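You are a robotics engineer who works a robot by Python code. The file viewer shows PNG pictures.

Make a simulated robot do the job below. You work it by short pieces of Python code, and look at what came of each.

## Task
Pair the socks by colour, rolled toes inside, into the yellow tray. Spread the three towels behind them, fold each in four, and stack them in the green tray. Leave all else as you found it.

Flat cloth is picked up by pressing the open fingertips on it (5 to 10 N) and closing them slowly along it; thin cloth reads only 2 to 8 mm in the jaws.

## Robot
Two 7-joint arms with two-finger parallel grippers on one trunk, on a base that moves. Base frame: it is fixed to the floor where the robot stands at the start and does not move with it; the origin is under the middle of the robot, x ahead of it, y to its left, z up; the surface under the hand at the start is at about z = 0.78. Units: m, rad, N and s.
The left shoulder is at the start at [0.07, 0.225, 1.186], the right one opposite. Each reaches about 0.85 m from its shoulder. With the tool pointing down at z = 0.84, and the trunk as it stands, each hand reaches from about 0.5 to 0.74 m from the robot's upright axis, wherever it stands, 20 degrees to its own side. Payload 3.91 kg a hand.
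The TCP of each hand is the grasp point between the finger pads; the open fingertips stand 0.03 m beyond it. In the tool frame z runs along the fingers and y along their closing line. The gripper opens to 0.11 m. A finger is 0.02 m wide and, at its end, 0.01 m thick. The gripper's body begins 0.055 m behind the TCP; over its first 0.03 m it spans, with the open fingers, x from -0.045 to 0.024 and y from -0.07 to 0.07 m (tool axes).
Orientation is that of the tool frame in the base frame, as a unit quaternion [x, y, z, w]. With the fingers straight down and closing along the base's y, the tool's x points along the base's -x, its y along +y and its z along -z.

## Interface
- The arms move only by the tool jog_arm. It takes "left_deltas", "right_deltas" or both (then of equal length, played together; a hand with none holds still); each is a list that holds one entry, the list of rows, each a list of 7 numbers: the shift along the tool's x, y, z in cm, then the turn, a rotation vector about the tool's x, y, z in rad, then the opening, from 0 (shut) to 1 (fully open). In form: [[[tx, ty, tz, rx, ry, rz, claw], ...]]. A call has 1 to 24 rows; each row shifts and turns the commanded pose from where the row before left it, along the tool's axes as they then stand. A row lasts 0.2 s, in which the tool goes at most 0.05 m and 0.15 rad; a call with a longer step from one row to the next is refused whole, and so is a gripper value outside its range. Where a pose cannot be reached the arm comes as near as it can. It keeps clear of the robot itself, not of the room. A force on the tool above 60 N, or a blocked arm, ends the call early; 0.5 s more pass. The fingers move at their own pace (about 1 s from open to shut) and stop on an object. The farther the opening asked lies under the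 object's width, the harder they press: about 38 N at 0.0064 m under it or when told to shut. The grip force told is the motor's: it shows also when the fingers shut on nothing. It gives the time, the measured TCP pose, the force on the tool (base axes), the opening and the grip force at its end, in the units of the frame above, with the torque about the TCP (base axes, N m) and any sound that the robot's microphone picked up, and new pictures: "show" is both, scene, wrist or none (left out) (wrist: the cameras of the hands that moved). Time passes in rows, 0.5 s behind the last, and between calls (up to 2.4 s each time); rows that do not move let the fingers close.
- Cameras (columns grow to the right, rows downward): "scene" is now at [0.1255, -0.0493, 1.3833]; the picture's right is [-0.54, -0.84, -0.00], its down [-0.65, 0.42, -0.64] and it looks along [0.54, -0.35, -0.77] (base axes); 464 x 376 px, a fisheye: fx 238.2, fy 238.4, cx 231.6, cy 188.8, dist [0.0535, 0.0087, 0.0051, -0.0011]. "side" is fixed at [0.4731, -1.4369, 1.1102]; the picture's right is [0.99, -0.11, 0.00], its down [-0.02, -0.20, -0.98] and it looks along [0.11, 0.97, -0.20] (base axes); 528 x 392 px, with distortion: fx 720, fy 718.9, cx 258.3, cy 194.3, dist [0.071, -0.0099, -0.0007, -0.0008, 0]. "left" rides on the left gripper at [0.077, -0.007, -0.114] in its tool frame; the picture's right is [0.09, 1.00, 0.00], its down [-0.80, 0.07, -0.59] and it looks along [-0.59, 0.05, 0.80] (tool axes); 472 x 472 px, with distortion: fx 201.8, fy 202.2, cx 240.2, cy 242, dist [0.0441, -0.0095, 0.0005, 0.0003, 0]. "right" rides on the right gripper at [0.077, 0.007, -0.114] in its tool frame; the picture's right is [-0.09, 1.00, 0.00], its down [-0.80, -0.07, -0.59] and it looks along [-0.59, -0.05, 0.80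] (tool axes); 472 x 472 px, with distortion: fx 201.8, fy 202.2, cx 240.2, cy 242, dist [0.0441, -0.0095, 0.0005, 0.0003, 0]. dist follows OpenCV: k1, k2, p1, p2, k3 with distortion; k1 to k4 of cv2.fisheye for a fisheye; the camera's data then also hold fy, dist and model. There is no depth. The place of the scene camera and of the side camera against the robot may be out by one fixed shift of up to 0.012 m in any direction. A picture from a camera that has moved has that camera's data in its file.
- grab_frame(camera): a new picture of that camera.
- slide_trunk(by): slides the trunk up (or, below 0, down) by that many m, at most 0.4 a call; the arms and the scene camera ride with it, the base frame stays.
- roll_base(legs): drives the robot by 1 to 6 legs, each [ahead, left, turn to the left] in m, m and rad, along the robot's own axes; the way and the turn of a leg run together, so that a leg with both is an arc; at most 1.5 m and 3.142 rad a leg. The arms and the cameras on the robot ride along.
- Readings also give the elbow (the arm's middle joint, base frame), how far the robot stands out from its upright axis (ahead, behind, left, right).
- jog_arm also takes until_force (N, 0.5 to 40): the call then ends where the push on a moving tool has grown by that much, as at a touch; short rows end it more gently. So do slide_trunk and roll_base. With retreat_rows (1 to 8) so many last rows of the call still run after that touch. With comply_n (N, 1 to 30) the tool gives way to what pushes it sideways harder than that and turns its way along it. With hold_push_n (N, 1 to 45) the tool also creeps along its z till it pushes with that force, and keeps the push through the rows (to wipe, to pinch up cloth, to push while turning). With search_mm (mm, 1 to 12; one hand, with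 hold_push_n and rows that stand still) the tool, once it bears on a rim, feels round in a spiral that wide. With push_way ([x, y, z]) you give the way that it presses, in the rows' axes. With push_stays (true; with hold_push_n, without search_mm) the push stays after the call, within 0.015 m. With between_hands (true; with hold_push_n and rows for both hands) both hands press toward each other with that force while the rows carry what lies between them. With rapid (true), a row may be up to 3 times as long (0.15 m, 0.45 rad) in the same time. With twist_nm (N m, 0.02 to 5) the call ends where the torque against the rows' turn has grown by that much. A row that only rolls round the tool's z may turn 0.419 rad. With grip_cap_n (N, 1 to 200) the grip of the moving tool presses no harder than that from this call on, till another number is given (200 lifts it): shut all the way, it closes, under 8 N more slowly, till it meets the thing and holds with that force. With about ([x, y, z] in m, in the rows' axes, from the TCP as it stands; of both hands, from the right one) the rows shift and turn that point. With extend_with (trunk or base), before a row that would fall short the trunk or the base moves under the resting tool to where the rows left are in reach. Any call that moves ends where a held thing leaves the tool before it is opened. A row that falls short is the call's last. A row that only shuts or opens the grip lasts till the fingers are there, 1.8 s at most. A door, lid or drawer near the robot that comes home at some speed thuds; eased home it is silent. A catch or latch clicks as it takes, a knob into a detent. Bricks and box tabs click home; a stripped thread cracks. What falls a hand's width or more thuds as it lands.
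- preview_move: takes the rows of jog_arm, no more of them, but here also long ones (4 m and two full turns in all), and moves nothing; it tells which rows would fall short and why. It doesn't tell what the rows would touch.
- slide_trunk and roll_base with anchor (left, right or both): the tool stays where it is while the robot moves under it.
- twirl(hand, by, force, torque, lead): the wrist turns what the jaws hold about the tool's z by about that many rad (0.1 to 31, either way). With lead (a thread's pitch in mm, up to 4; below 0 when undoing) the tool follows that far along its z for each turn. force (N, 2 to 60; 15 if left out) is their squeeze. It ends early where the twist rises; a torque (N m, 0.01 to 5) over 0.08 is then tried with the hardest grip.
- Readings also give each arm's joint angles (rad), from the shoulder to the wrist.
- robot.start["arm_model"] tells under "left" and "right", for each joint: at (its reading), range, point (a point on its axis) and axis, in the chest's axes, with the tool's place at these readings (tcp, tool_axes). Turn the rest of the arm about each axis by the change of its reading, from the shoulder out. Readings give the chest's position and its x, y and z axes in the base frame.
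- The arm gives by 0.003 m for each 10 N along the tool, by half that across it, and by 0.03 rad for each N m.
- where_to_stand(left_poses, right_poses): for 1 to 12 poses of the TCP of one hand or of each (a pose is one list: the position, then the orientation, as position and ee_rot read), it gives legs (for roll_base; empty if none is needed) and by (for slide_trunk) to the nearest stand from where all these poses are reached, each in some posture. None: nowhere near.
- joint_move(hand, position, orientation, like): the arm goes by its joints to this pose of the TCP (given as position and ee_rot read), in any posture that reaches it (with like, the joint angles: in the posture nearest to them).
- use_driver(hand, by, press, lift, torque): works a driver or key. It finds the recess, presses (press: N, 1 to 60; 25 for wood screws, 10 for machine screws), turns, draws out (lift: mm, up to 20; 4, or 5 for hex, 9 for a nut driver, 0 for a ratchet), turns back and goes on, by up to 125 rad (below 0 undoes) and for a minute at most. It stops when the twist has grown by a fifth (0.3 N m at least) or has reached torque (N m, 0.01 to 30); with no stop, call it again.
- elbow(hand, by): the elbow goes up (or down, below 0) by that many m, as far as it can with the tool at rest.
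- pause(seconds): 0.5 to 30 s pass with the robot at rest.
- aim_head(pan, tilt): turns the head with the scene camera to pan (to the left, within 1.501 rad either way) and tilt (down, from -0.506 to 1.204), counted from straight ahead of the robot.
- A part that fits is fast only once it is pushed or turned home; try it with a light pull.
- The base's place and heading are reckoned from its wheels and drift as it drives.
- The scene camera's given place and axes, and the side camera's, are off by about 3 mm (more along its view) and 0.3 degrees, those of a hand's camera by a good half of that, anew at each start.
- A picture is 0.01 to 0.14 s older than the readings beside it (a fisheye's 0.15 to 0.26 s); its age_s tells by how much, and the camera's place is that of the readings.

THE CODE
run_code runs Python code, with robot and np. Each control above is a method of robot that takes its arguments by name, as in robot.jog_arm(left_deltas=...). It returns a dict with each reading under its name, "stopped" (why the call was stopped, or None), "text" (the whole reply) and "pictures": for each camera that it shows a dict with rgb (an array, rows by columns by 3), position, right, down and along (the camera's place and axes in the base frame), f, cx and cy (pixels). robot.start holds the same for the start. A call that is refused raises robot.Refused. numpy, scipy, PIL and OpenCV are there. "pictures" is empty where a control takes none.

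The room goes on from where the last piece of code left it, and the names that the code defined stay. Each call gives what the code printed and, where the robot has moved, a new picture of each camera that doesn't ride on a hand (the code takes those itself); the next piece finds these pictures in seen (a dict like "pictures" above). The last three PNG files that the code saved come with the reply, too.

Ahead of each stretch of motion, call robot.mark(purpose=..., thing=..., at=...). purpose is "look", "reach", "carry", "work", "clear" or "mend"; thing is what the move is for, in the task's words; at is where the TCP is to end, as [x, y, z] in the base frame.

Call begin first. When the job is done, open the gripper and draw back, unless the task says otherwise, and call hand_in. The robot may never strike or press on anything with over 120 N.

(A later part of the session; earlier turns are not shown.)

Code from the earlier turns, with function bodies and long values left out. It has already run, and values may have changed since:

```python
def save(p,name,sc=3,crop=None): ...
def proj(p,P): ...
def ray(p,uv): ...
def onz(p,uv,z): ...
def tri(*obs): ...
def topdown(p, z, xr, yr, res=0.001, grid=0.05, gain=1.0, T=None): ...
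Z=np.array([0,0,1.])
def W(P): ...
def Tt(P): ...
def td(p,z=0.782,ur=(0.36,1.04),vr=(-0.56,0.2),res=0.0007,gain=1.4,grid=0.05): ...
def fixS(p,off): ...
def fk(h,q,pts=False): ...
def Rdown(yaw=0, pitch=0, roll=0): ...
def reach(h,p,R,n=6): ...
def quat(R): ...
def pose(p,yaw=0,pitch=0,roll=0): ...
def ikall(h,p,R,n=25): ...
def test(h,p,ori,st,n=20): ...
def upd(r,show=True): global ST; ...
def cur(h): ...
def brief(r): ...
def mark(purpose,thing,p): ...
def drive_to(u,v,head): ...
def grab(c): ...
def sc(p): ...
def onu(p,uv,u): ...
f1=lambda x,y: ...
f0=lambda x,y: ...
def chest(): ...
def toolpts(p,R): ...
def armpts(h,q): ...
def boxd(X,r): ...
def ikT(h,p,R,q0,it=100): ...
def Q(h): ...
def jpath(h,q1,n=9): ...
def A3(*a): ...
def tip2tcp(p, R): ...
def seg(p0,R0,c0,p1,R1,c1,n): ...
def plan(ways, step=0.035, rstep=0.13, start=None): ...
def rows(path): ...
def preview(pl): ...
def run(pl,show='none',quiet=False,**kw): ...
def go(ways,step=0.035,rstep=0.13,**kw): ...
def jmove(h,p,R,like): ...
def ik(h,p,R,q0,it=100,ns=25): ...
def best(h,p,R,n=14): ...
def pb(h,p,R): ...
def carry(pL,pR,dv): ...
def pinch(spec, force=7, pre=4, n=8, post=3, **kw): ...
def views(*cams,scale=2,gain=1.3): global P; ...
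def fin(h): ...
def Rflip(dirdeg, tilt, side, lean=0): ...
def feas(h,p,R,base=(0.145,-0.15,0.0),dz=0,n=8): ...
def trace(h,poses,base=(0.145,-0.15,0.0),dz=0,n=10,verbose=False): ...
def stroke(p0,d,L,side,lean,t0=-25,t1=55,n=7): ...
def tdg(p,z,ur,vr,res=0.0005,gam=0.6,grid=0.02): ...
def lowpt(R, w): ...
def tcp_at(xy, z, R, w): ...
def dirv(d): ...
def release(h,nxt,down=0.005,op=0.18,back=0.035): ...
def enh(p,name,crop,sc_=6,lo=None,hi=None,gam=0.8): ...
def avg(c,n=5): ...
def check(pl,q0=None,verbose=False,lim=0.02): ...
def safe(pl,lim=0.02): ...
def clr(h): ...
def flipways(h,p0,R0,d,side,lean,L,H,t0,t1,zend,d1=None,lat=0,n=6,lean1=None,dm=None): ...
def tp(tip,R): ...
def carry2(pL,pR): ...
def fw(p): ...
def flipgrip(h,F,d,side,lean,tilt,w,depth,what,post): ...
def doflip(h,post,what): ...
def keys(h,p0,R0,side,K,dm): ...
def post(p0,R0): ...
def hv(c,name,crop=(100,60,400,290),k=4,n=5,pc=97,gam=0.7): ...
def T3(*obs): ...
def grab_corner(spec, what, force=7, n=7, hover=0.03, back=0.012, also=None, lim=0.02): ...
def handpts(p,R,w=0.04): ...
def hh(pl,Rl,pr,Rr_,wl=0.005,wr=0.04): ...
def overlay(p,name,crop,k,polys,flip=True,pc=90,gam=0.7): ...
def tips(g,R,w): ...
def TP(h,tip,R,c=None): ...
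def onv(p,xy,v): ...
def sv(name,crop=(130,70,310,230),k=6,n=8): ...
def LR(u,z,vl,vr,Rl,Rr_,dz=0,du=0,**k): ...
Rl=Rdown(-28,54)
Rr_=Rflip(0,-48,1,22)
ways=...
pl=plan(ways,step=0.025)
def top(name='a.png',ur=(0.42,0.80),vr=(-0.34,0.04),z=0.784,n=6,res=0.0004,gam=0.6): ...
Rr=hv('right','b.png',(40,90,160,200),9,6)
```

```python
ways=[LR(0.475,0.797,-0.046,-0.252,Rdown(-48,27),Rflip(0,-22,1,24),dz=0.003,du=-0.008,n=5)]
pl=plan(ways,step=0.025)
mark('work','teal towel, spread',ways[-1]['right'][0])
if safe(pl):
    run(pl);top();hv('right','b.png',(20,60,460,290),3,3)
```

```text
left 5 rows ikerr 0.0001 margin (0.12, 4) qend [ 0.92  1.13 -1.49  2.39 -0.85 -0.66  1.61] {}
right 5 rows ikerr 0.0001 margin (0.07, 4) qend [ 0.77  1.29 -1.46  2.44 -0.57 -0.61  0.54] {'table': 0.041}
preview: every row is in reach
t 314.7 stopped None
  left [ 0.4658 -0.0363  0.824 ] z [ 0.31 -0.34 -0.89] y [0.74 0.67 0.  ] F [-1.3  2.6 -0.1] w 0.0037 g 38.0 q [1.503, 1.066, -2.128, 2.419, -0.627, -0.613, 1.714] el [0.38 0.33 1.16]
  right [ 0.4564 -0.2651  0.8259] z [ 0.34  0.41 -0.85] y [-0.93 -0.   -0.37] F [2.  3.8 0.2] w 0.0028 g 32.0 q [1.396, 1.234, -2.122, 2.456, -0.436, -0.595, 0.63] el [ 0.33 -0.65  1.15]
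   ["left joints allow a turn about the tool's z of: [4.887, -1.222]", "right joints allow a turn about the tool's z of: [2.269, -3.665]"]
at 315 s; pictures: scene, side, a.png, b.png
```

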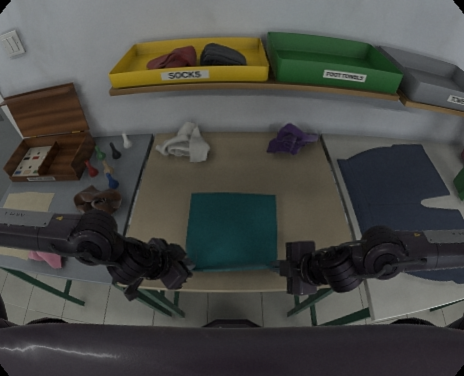

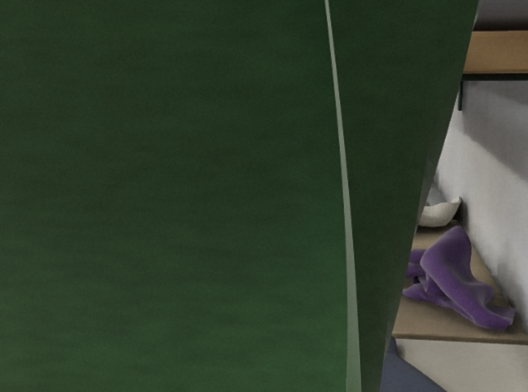

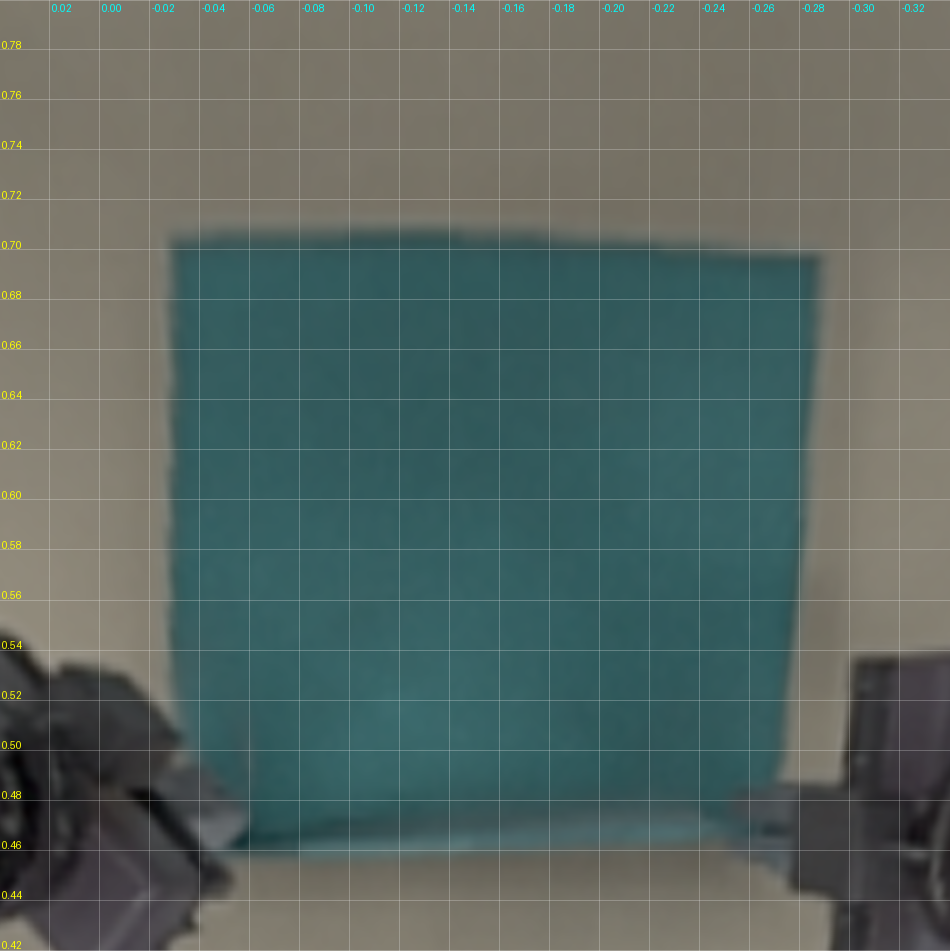

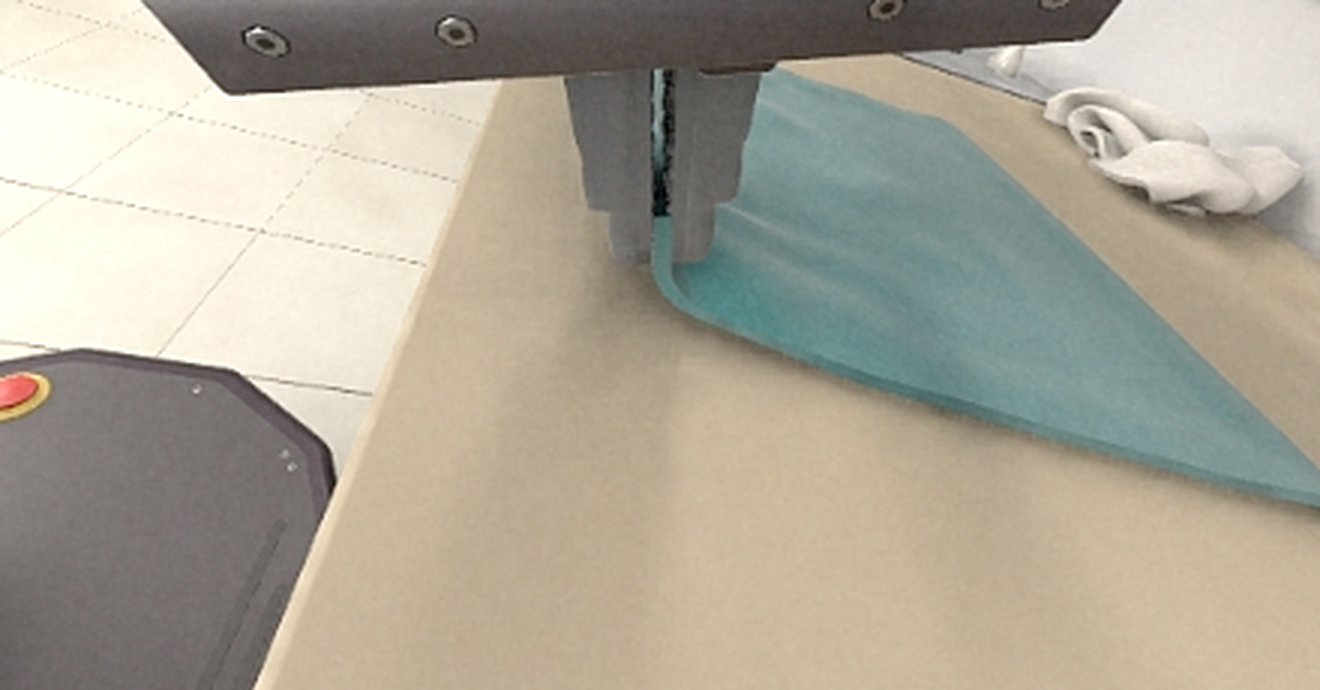

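```python
pl_,Rl=cur('left');pr_,Rr_=cur('right')
w=0.034/0.11
ways=[{'left':(pl_-Z*0.004,Rl,0.03/0.11),'right':(pr_,Rr_,0.028/0.11),'n':3},{'left':(None,None,None),'n':1},
      {'left':(pl_+Z*0.02,Rl,w),'right':(pr_+A3(-0.008,-0.004,0.025),Rr_,w),'n':2},
      {**TP('left',(0.465,-0.04,0.84),Rflip(0,-5,-1,18)),**TP('right',(0.46,-0.262,0.84),Rflip(0,-5,1,18))}]
pl=plan(ways,step=0.025)
mark('clear','teal towel, spread',ways[-1]['right'][0])
if safe(pl):
    run(pl);top(ur=(0.40,0.76));Rr=hv('right','b.png',(20,0,460,290),3,3);L=hv('left','c.png',(20,0,460,290),3,3)
```

```text
left 12 rows ikerr 0.0001 margin (0.08, 4) qend [ 1.38  1.04 -1.66  2.39 -1.13 -0.24  1.24] {}
right 12 rows ikerr 0.0002 margin (0.03, 4) qend [ 0.89  1.07 -1.13  2.39 -1.34 -0.3   1.15] {}
preview: every row is in reach
t 319.8 stopped None
  left [ 0.4625 -0.03    0.8685] z [ 0.09 -0.31 -0.95] y [1.   0.   0.09] F [-1.2  0.6 -1.4] w 0.0344 g 0.1 q [1.763, 0.998, -2.073, 2.421, -0.932, -0.199, 1.295] el [0.39 0.32 1.21]
  right [ 0.4581 -0.2706  0.8682] z [ 0.08  0.3  -0.95] y [-1.    0.   -0.09] F [-1.1  1.1 -0.5] w 0.0338 g 0.0 q [0.735, 0.995, -0.944, 2.395, -1.468, -0.346, 1.169] el [ 0.34 -0.62  1.06]
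   ["left joints allow a turn about the tool's z of: [4.363, -1.745]", "right joints allow a turn about the tool's z of: [1.745, -4.189]"]
at 320 s; pictures: scene, side, a.png, b.png, c.png
```

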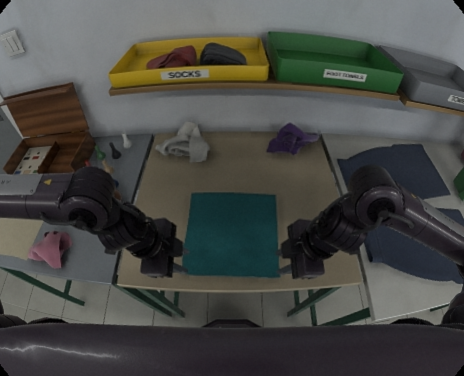

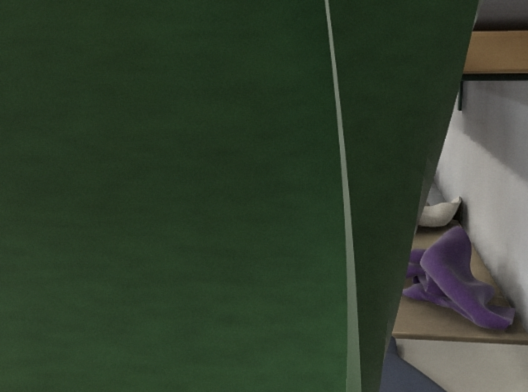

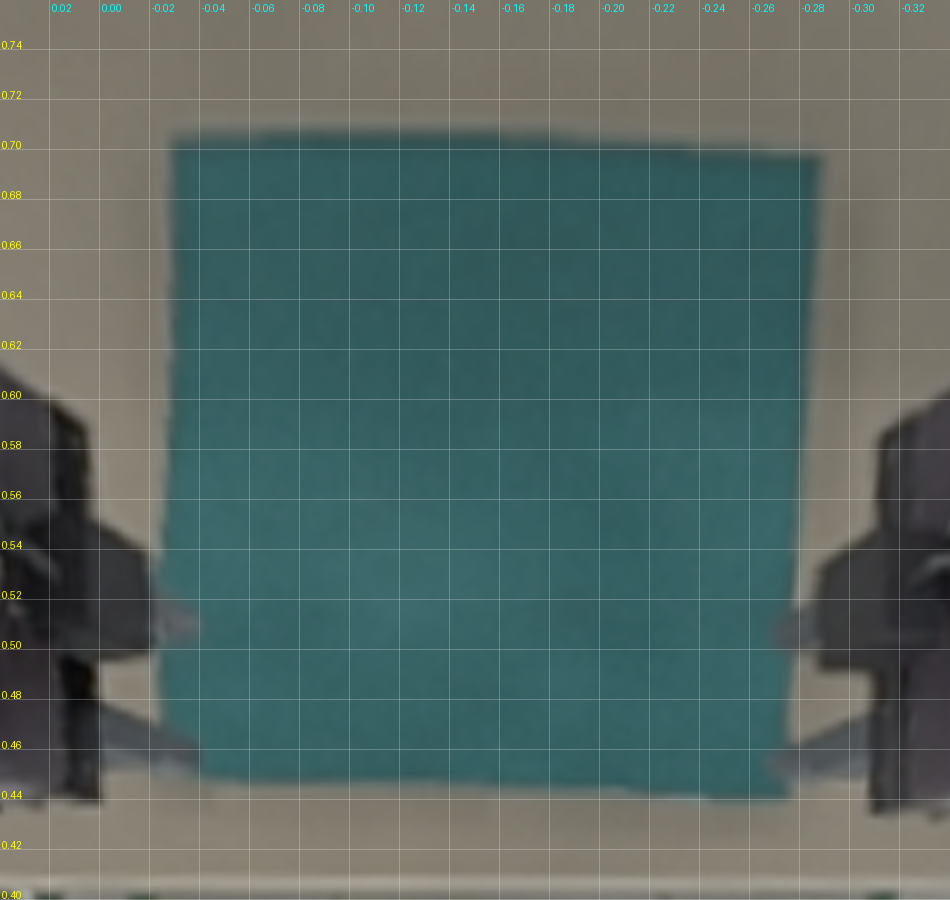

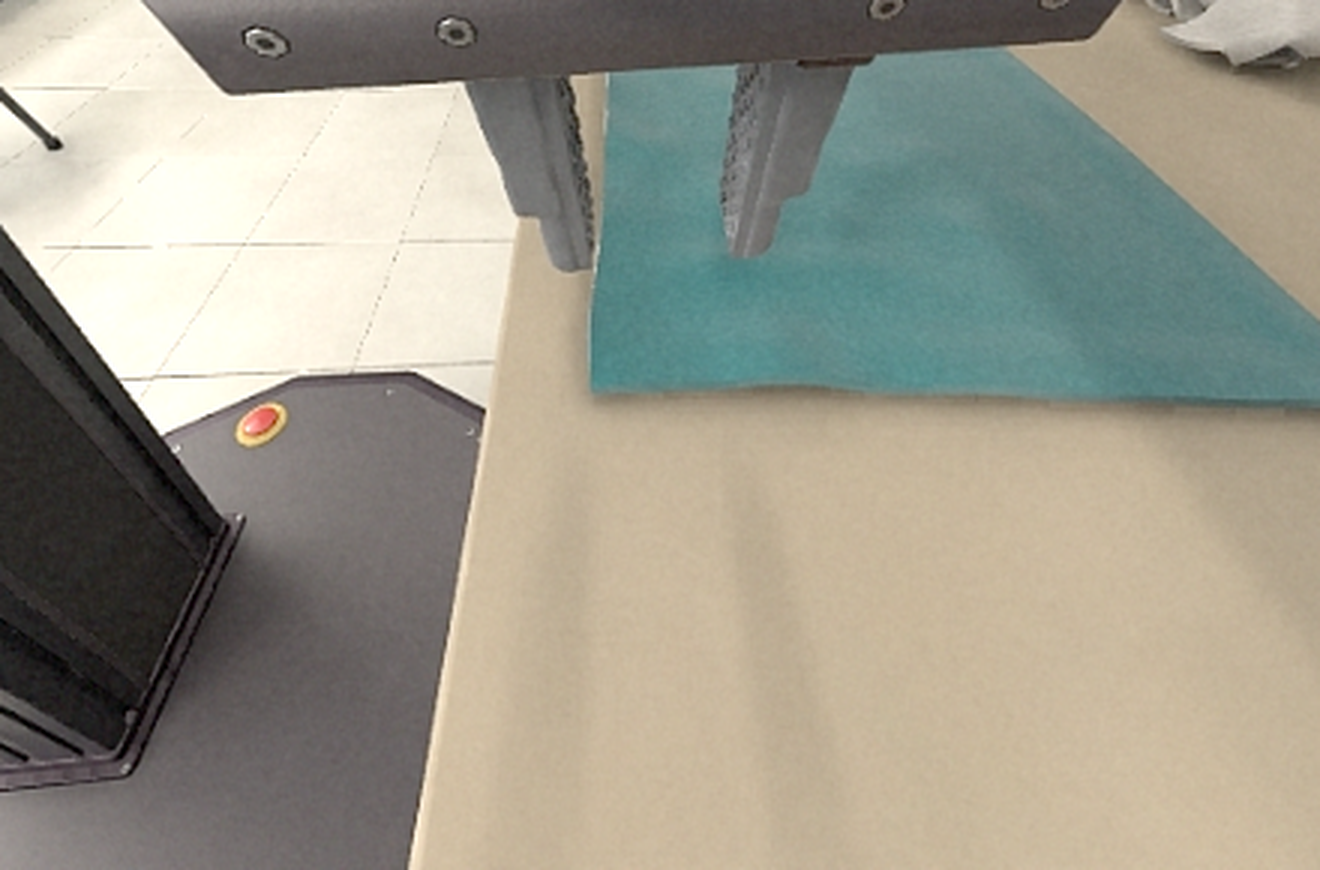

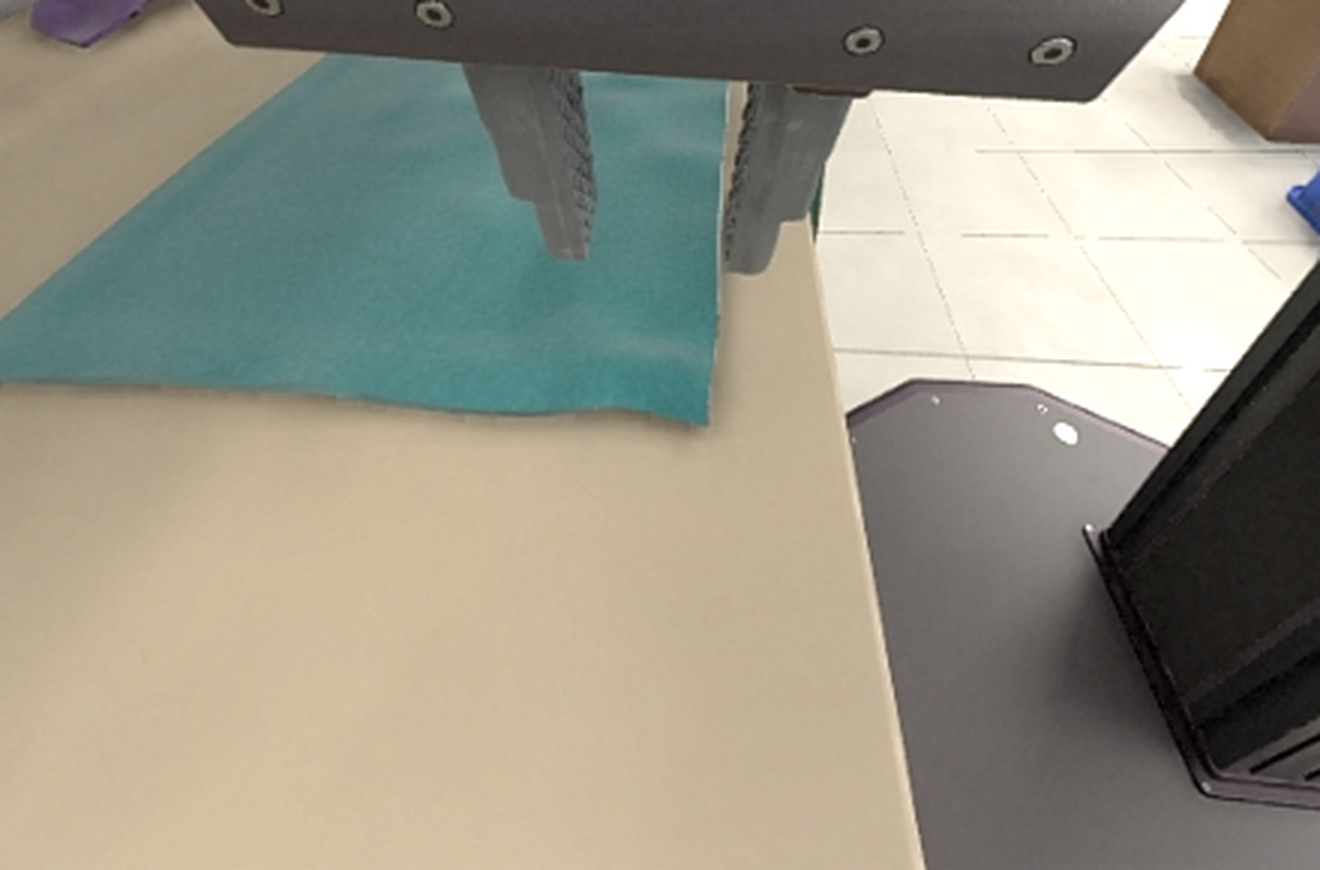

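```python
def G(p,xy,z=0.784): return Tt(onz(p,p['px'](*xy),z))[0].round(4)
NL=G(L,(708,423));NR=G(Rr,(592,390));print(NL,G(L,(716,330)),NR,G(Rr,(592,320)))
FL=A3(0.706,-0.029,0);FR=A3(0.698,-0.288,0)
def edgegrip(spec,what,w=0.034,depth=0.028,force=7,post=None,lim=0.02,n=7,hover=0.03):
    # spec: hand -> (F on the edge, closing direction deg, side, lean, tilt)
    w0={'n':2};w1={'n':2};w2={'n':2};w3={};sh={}
    for h,(F,d,side,lean,tilt) in spec.items():
        R=Rflip(d,tilt,side,lean);g=tcp_at(A3(F[0],F[1],0)+dirv(d)*(depth-w/2),0.782,R,w);sh[h]=dirv(d)*(w/2-0.005)
        w0[h]=(g+Z*hover,R,w/0.11);w1[h]=(g+Z*0.014,None,None);w2[h]=(g+Z*0.004,None,None);w3[h]=(g+sh[h],None,0)
    ways=[w0,w1,w2]
    if not safe(plan(ways+[w3]+(post({h:w3[h][0] for h in spec}) if post else [])),lim): return False
    mark('reach',what,g);go(ways,quiet=True);mark('work',what,g+sh[h])
    pinch(sh,force=force,pre=3,n=n);return True
def fold1(T0,T1,d=0,lean=22,t0=-5,t1=10,H=0.118,zend=0.803):
    # T0,T1: hand -> xy of the fingertips at the start and at the end
    o=[]
    for f,z in [(0.04,0.22),(0.17,0.58),(0.34,0.88),(0.52,1.0),(0.70,0.86),(0.87,0.5),(0.97,0.16),(1,0)]:
        wv={'n':2}
        for h in T0:
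            R=Rflip(d,t0+(t1-t0)*min(1,f*1.3),-1 if h=='left' else 1,lean);xy=T0[h][:2]+(T1[h][:2]-T0[h][:2])*f
            z0=0.787+(zend-0.787)*f;wv.update(TP(h,(*xy,z0+(0.785+H-z0)*z),R))
        o.append(wv)
    return o
post=lambda g: fold1({'left':A3(0.473,-0.046,0),'right':A3(0.465,-0.254,0)},{'left':A3(0.68,-0.052,0),'right':A3(0.675,-0.262,0)})
edgegrip({'left':((NL[0]-0.001,NL[1]-0.018),-2,-1,22,-4),'right':((NR[0],NR[1]+0.018),-2,1,22,-4)},'teal towel, first fold',post=post)
Rr=hv('right','b.png',(120,100,380,290),4,3);L=hv('left','c.png',(120,100,380,290),4,3)
```

```text
[ 0.4518 -0.0197  0.784 ] [ 0.4498 -0.0518  0.784 ] [ 0.4426 -0.2723  0.784 ] [ 0.4425 -0.2466  0.784 ]
left 23 rows ikerr 0.0001 margin (0.14, 4) qend [ 1.59  0.47 -2.    1.26 -0.99  0.53  0.91] {'shelf': 0.003, 'yfront': 0.018, 'yfloor': 0.018}
right 23 rows ikerr 0.0001 margin (0.13, 4) qend [ 1.59  0.54 -2.    1.3  -1.    0.52  0.87] {'shelf': 0.006, 'gfront': 0.021}
preview: every row is in reach
NOT RUN
at 320 s; pictures: scene, side, b.png, c.png
```

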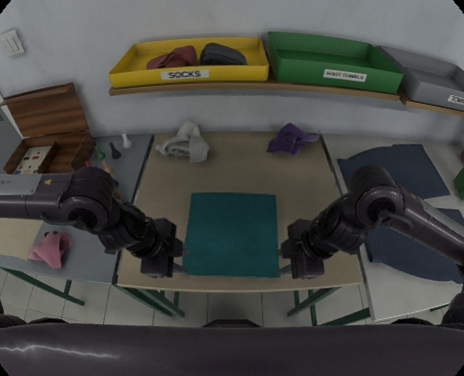

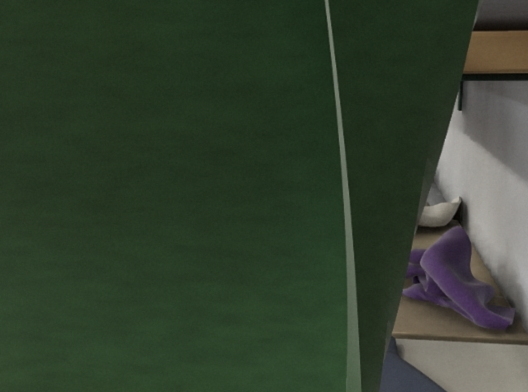

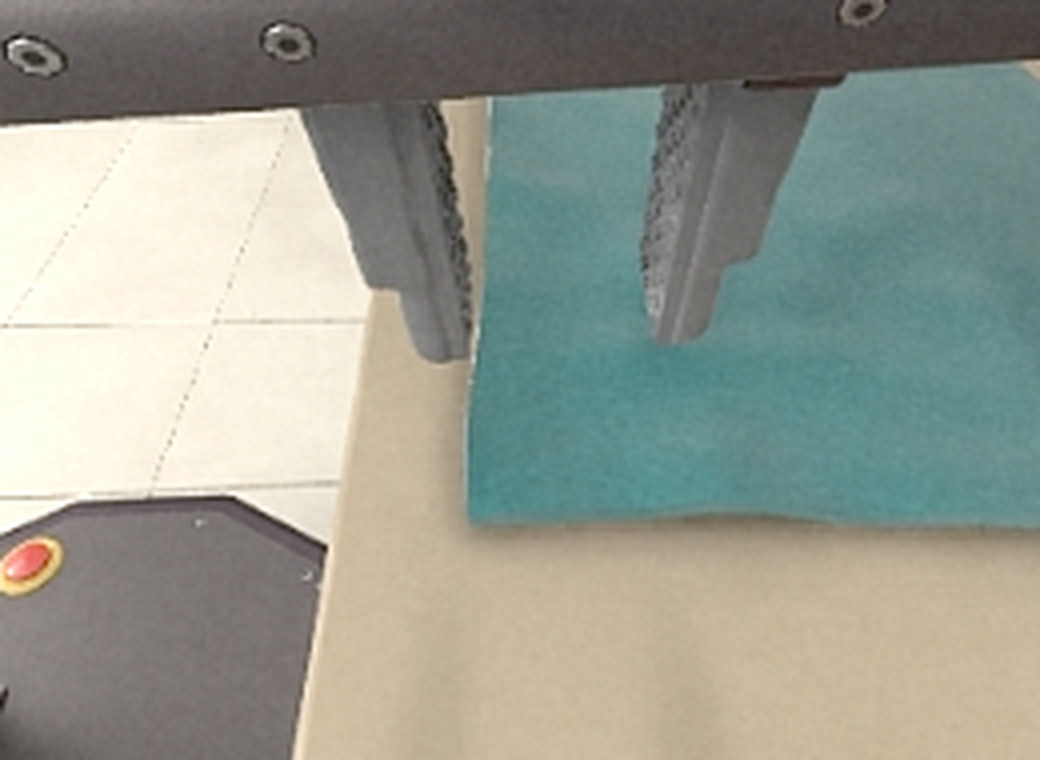

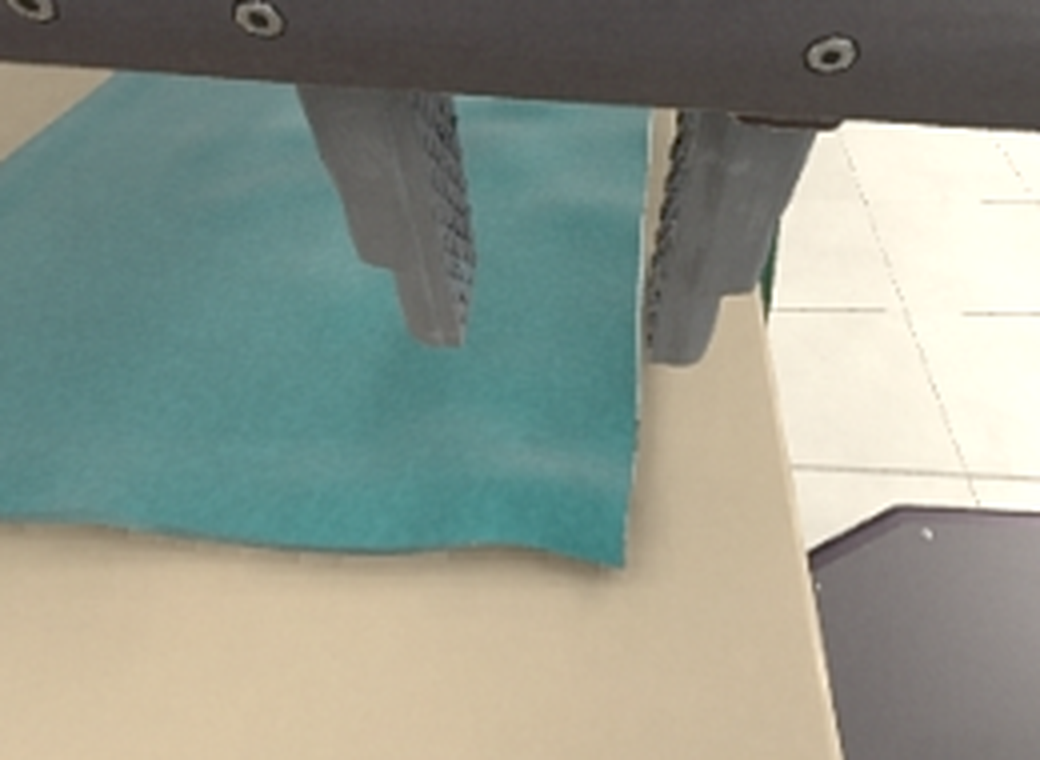

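```python
for lean,t1 in [(22,0),(32,0),(32,5),(38,5),(38,10),(42,10)]:
    print(lean,t1)
    check(plan(fold1({'left':A3(0.473,-0.046,0),'right':A3(0.465,-0.254,0)},{'left':A3(0.68,-0.052,0),'right':A3(0.675,-0.262,0)},lean=lean,t1=t1)))
```

```text
22 0
left 16 rows ikerr 0.0001 margin (0.16, 4) qend [ 1.53  0.61 -1.87  1.46 -0.96  0.25  0.89] {'shelf': 0.033, 'yfront': 0.047, 'yfloor': 0.047}
right 16 rows ikerr 0.0001 margin (0.17, 4) qend [ 1.53  0.68 -1.87  1.49 -0.96  0.26  0.85] {'shelf': 0.038}
32 0
left 16 rows ikerr 0.0001 margin (0.17, 4) qend [ 1.42  0.71 -1.76  1.45 -0.89  0.33  0.79] {'shelf': 0.043}
right 16 rows ikerr 0.0001 margin (0.17, 4) qend [ 1.42  0.78 -1.76  1.48 -0.89  0.35  0.75] {'shelf': 0.047}
32 5
left 16 rows ikerr 0.0001 margin (0.17, 4) qend [ 1.47  0.65 -1.83  1.36 -0.91  0.45  0.83] {'shelf': 0.028, 'yfront': 0.043, 'yfloor': 0.043}
right 16 rows ikerr 0.0001 margin (0.17, 4) qend [ 1.47  0.71 -1.83  1.39 -0.92  0.46  0.78] {'shelf': 0.032, 'gfront': 0.047}
38 5
left 17 rows ikerr 0.0001 margin (0.15, 4) qend [ 1.4   0.69 -1.78  1.35 -0.86  0.5   0.78] {'shelf': 0.036}
right 17 rows ikerr 0.0001 margin (0.15, 4) qend [ 1.4   0.76 -1.78  1.37 -0.87  0.52  0.74] {'shelf': 0.04}
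38 10
left 17 rows ikerr 0.0001 margin (0.15, 4) qend [ 1.44  0.63 -1.85  1.27 -0.88  0.62  0.82] {'shelf': 0.023, 'yfront': 0.04, 'yleft': 0.042, 'yfloor': 0.04}
right 17 rows ikerr 0.0001 margin (0.15, 4) qend [ 1.45  0.69 -1.86  1.29 -0.89  0.63  0.78] {'shelf': 0.027, 'gfront': 0.044}
42 10
left 18 rows ikerr 0.0001 margin (0.14, 4) qend [ 1.4   0.66 -1.81  1.26 -0.85  0.65  0.8 ] {'shelf': 0.031, 'yfront': 0.048, 'yleft': 0.048, 'yfloor': 0.048}
right 18 rows ikerr 0.0001 margin (0.14, 4) qend [ 1.4   0.72 -1.82  1.28 -0.86  0.67  0.75] {'shelf': 0.035}
at 320 s; pictures: none, as the robot has not moved
```

```python
post=lambda g: fold1({'left':A3(0.473,-0.046,0),'right':A3(0.465,-0.254,0)},{'left':A3(0.68,-0.052,0),'right':A3(0.675,-0.262,0)},lean=30,t1=3)
edgegrip({'left':((NL[0]-0.001,NL[1]-0.016),-2,-1,30,-4),'right':((NR[0],NR[1]+0.016),-2,1,30,-4)},'teal towel, first fold',post=post)
Rr=hv('right','b.png',(120,100,380,290),4,3);L=hv('left','c.png',(120,100,380,290),4,3)
```

```text
left 23 rows ikerr 0.0001 margin (0.14, 4) qend [ 1.47  0.65 -1.83  1.4  -0.91  0.38  0.83] {'shelf': 0.031, 'yfront': 0.046, 'yfloor': 0.046}
right 23 rows ikerr 0.0001 margin (0.13, 4) qend [ 1.47  0.72 -1.82  1.43 -0.92  0.39  0.79] {'shelf': 0.035}
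preview: every row is in reach
t 324.2 stopped None
  left [ 0.4716 -0.031   0.8131] z [ 0.04 -0.51 -0.86] y [ 1.   -0.04  0.07] F [-2.5  0.4  4. ] w 0.0037 g 37.9 q [1.546, 1.121, -2.143, 2.244, -0.609, -0.096, 0.867] el [0.36 0.34 1.17]
  right [ 0.4624 -0.2632  0.813 ] z [ 0.08  0.51 -0.86] y [-1.    0.03 -0.07] F [-4.   1.8  8.7] w 0.0047 g 4.7 q [0.49, 1.15, -0.983, 2.262, -0.976, -0.272, 0.757] el [ 0.29 -0.64  1.07]
   ["left joints allow a turn about the tool's z of: [3.84, -2.094]", "right joints allow a turn about the tool's z of: [2.269, -3.84]"]
at 324 s; pictures: scene, side, b.png, c.png
```

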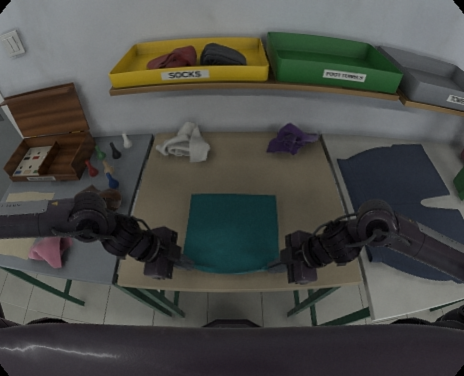

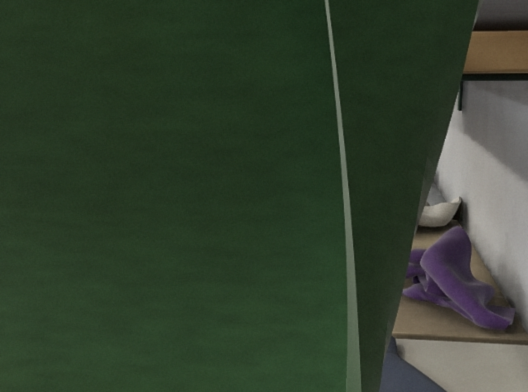

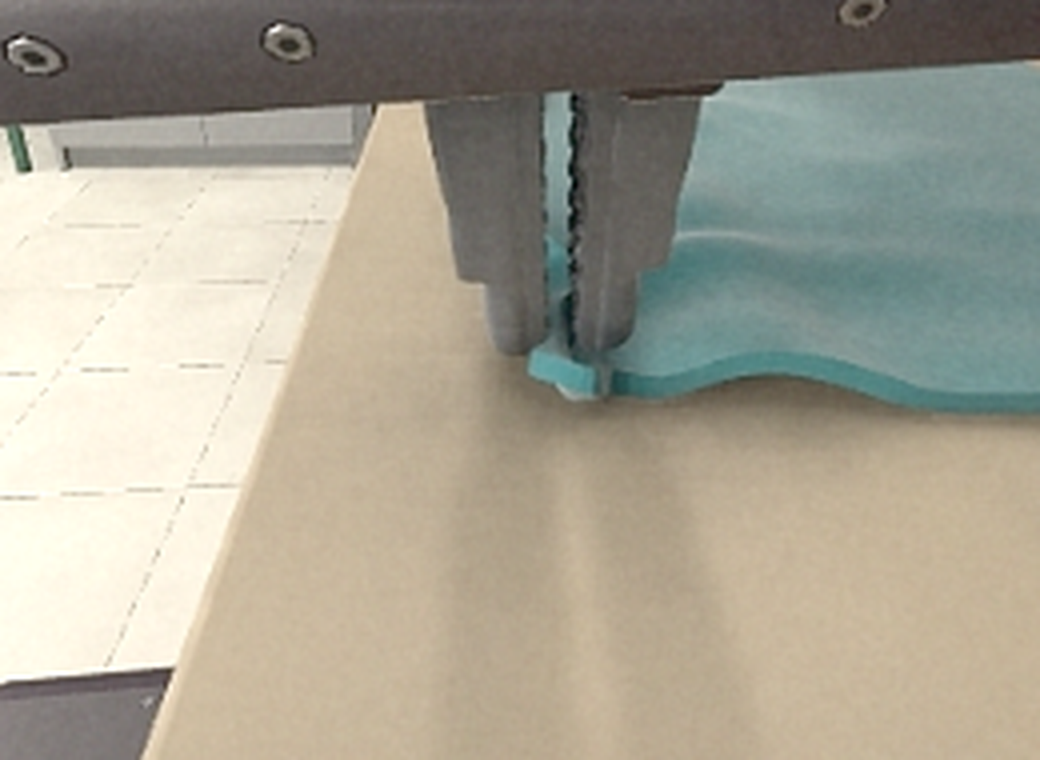

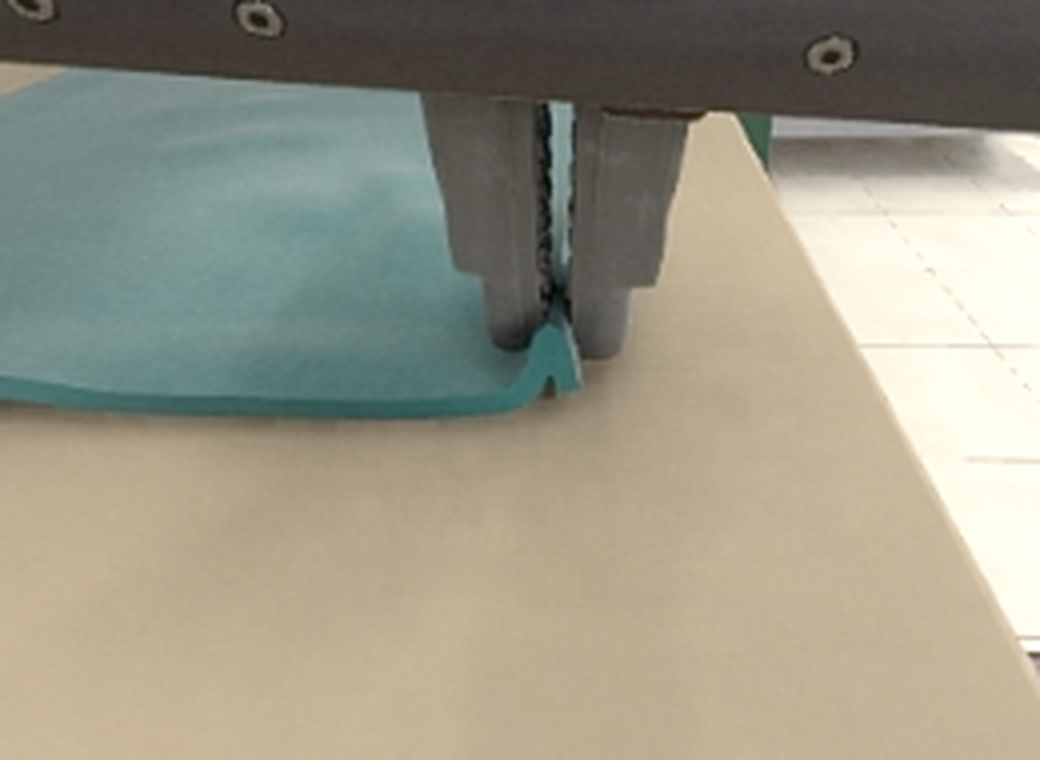

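```python
T0={h:fin(h) for h in('left','right')};print(T0)
T1={'left':A3(0.68,T0['left'][1]-0.008,0),'right':A3(0.674,T0['right'][1]-0.012,0)}
FW=fold1(T0,T1,d=-2,lean=30,t1=3)
pl=plan(FW,step=0.025)
mark('work','teal towel, first fold',FW[-1]['right'][0])
if safe(pl): go(FW[:2],step=0.025)
Rr=hv('right','b.png',(60,40,420,290),3,3);L=hv('left','c.png',(60,40,420,290),3,3)
```

```text
{'left': array([ 0.47281539, -0.04635624,  0.78734342]), 'right': array([ 0.46477136, -0.24800547,  0.78721763])}
left 19 rows ikerr 0.0001 margin (0.25, 4) qend [ 1.48  0.63 -1.85  1.37 -0.92  0.42  0.8 ] {'shelf': 0.028, 'yfront': 0.042, 'yfloor': 0.042}
right 19 rows ikerr 0.0 margin (0.22, 4) qend [ 1.46  0.73 -1.81  1.44 -0.91  0.37  0.82] {'shelf': 0.04}
preview: every row is in reach
t 325.7 stopped None
  left [ 0.5077 -0.0326  0.8787] z [ 0.03 -0.5  -0.87] y [ 1.   -0.04  0.05] F [-1.7  2.  -0.3] w 0.0037 g 38.1 q [1.696, 1.114, -2.005, 2.258, -0.808, 0.051, 1.033] el [0.37 0.34 1.19]
  right [ 0.4999 -0.2648  0.8788] z [ 0.07  0.49 -0.87] y [-1.    0.04 -0.06] F [-1.1  2.8 -1.5] w 0.0025 g 38.5 q [0.691, 1.093, -0.878, 2.271, -1.229, -0.138, 0.969] el [ 0.32 -0.63  1.08]
   ["left joints allow a turn about the tool's z of: [4.014, -1.92]", "right joints allow a turn about the tool's z of: [2.094, -4.014]"]
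at 326 s; pictures: scene, side, b.png, c.png
```

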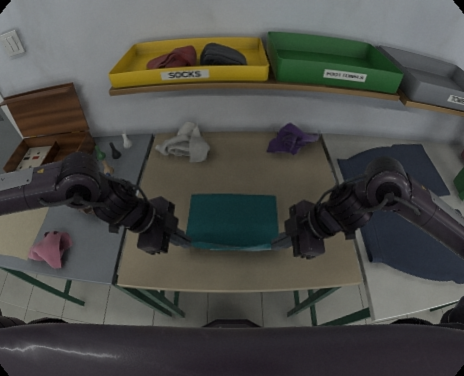

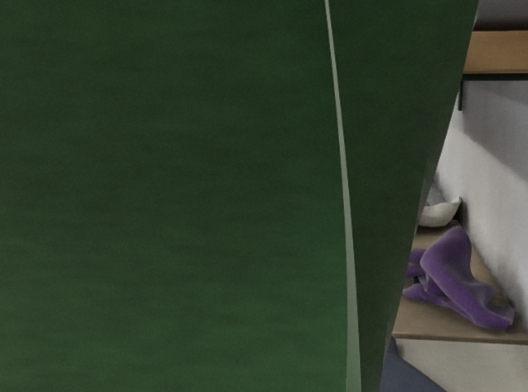

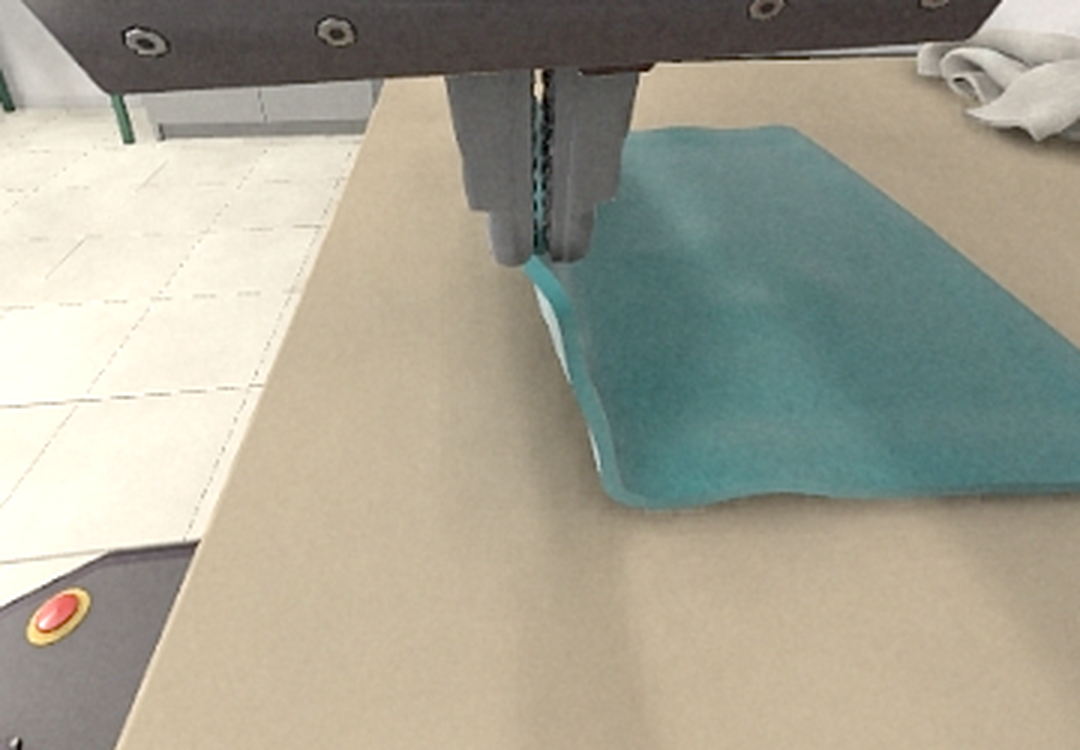

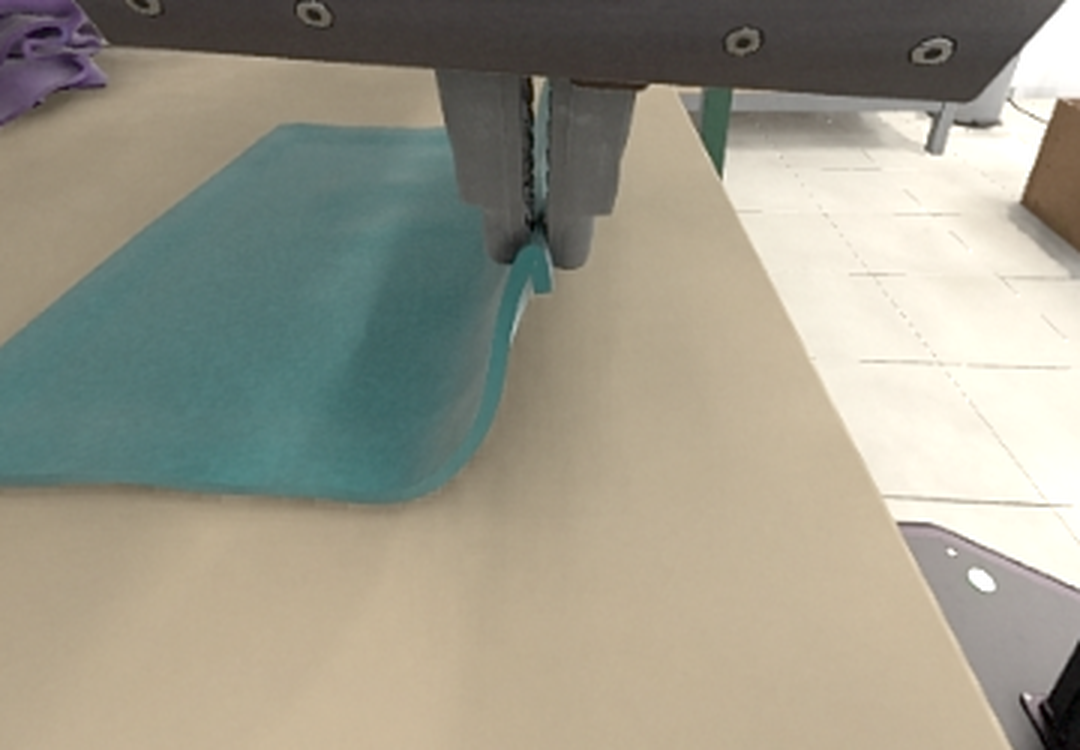

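```python
T1={'left':A3(0.678,T0['left'][1]-0.008,0),'right':A3(0.68,T0['right'][1]-0.013,0)}
FW=fold1(T0,T1,d=-2,lean=30,t1=3)[2:]
pl=plan(FW,step=0.025)
if safe(pl): run(pl)
print(clr('left'),clr('right'))
top();Rr=hv('right','b.png',(60,40,460,290),3,3);L=hv('left','c.png',(20,40,420,290),3,3)
```

```text
left 14 rows ikerr 0.0 margin (0.3, 4) qend [ 1.48  0.64 -1.84  1.39 -0.92  0.4   0.8 ] {'shelf': 0.029, 'yfront': 0.044, 'yfloor': 0.044}
right 14 rows ikerr 0.0001 margin (0.28, 5) qend [ 1.46  0.72 -1.81  1.43 -0.92  0.38  0.82] {'shelf': 0.035}
preview: every row is in reach
t 328.9 stopped None
  left [ 0.6804 -0.0393  0.8283] z [-0.06 -0.5  -0.86] y [ 1.   -0.03 -0.05] F [-1.  -0.5  0.8] w 0.0037 g 38.2 q [1.587, 0.648, -2.002, 1.45, -0.782, 0.454, 0.894] el [0.47 0.24 1.18]
  right [ 0.6807 -0.2767  0.828 ] z [-0.03  0.5  -0.86] y [-1.    0.03  0.05] F [-0.3  3.1  1.7] w 0.0022 g 37.7 q [1.213, 0.723, -1.401, 1.389, -1.166, 0.199, 0.661] el [ 0.44 -0.56  1.1 ]
   ["left joints allow a turn about the tool's z of: [4.189, -2.443]", "right joints allow a turn about the tool's z of: [2.443, -4.189]"]
{'shelf': 0.036, 'yfront': 0.051, 'yleft': 0.06, 'yfloor': 0.051} {'shelf': 0.025, 'gfront': 0.041}
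at 329 s; pictures: scene, side, a.png, b.png, c.png
```

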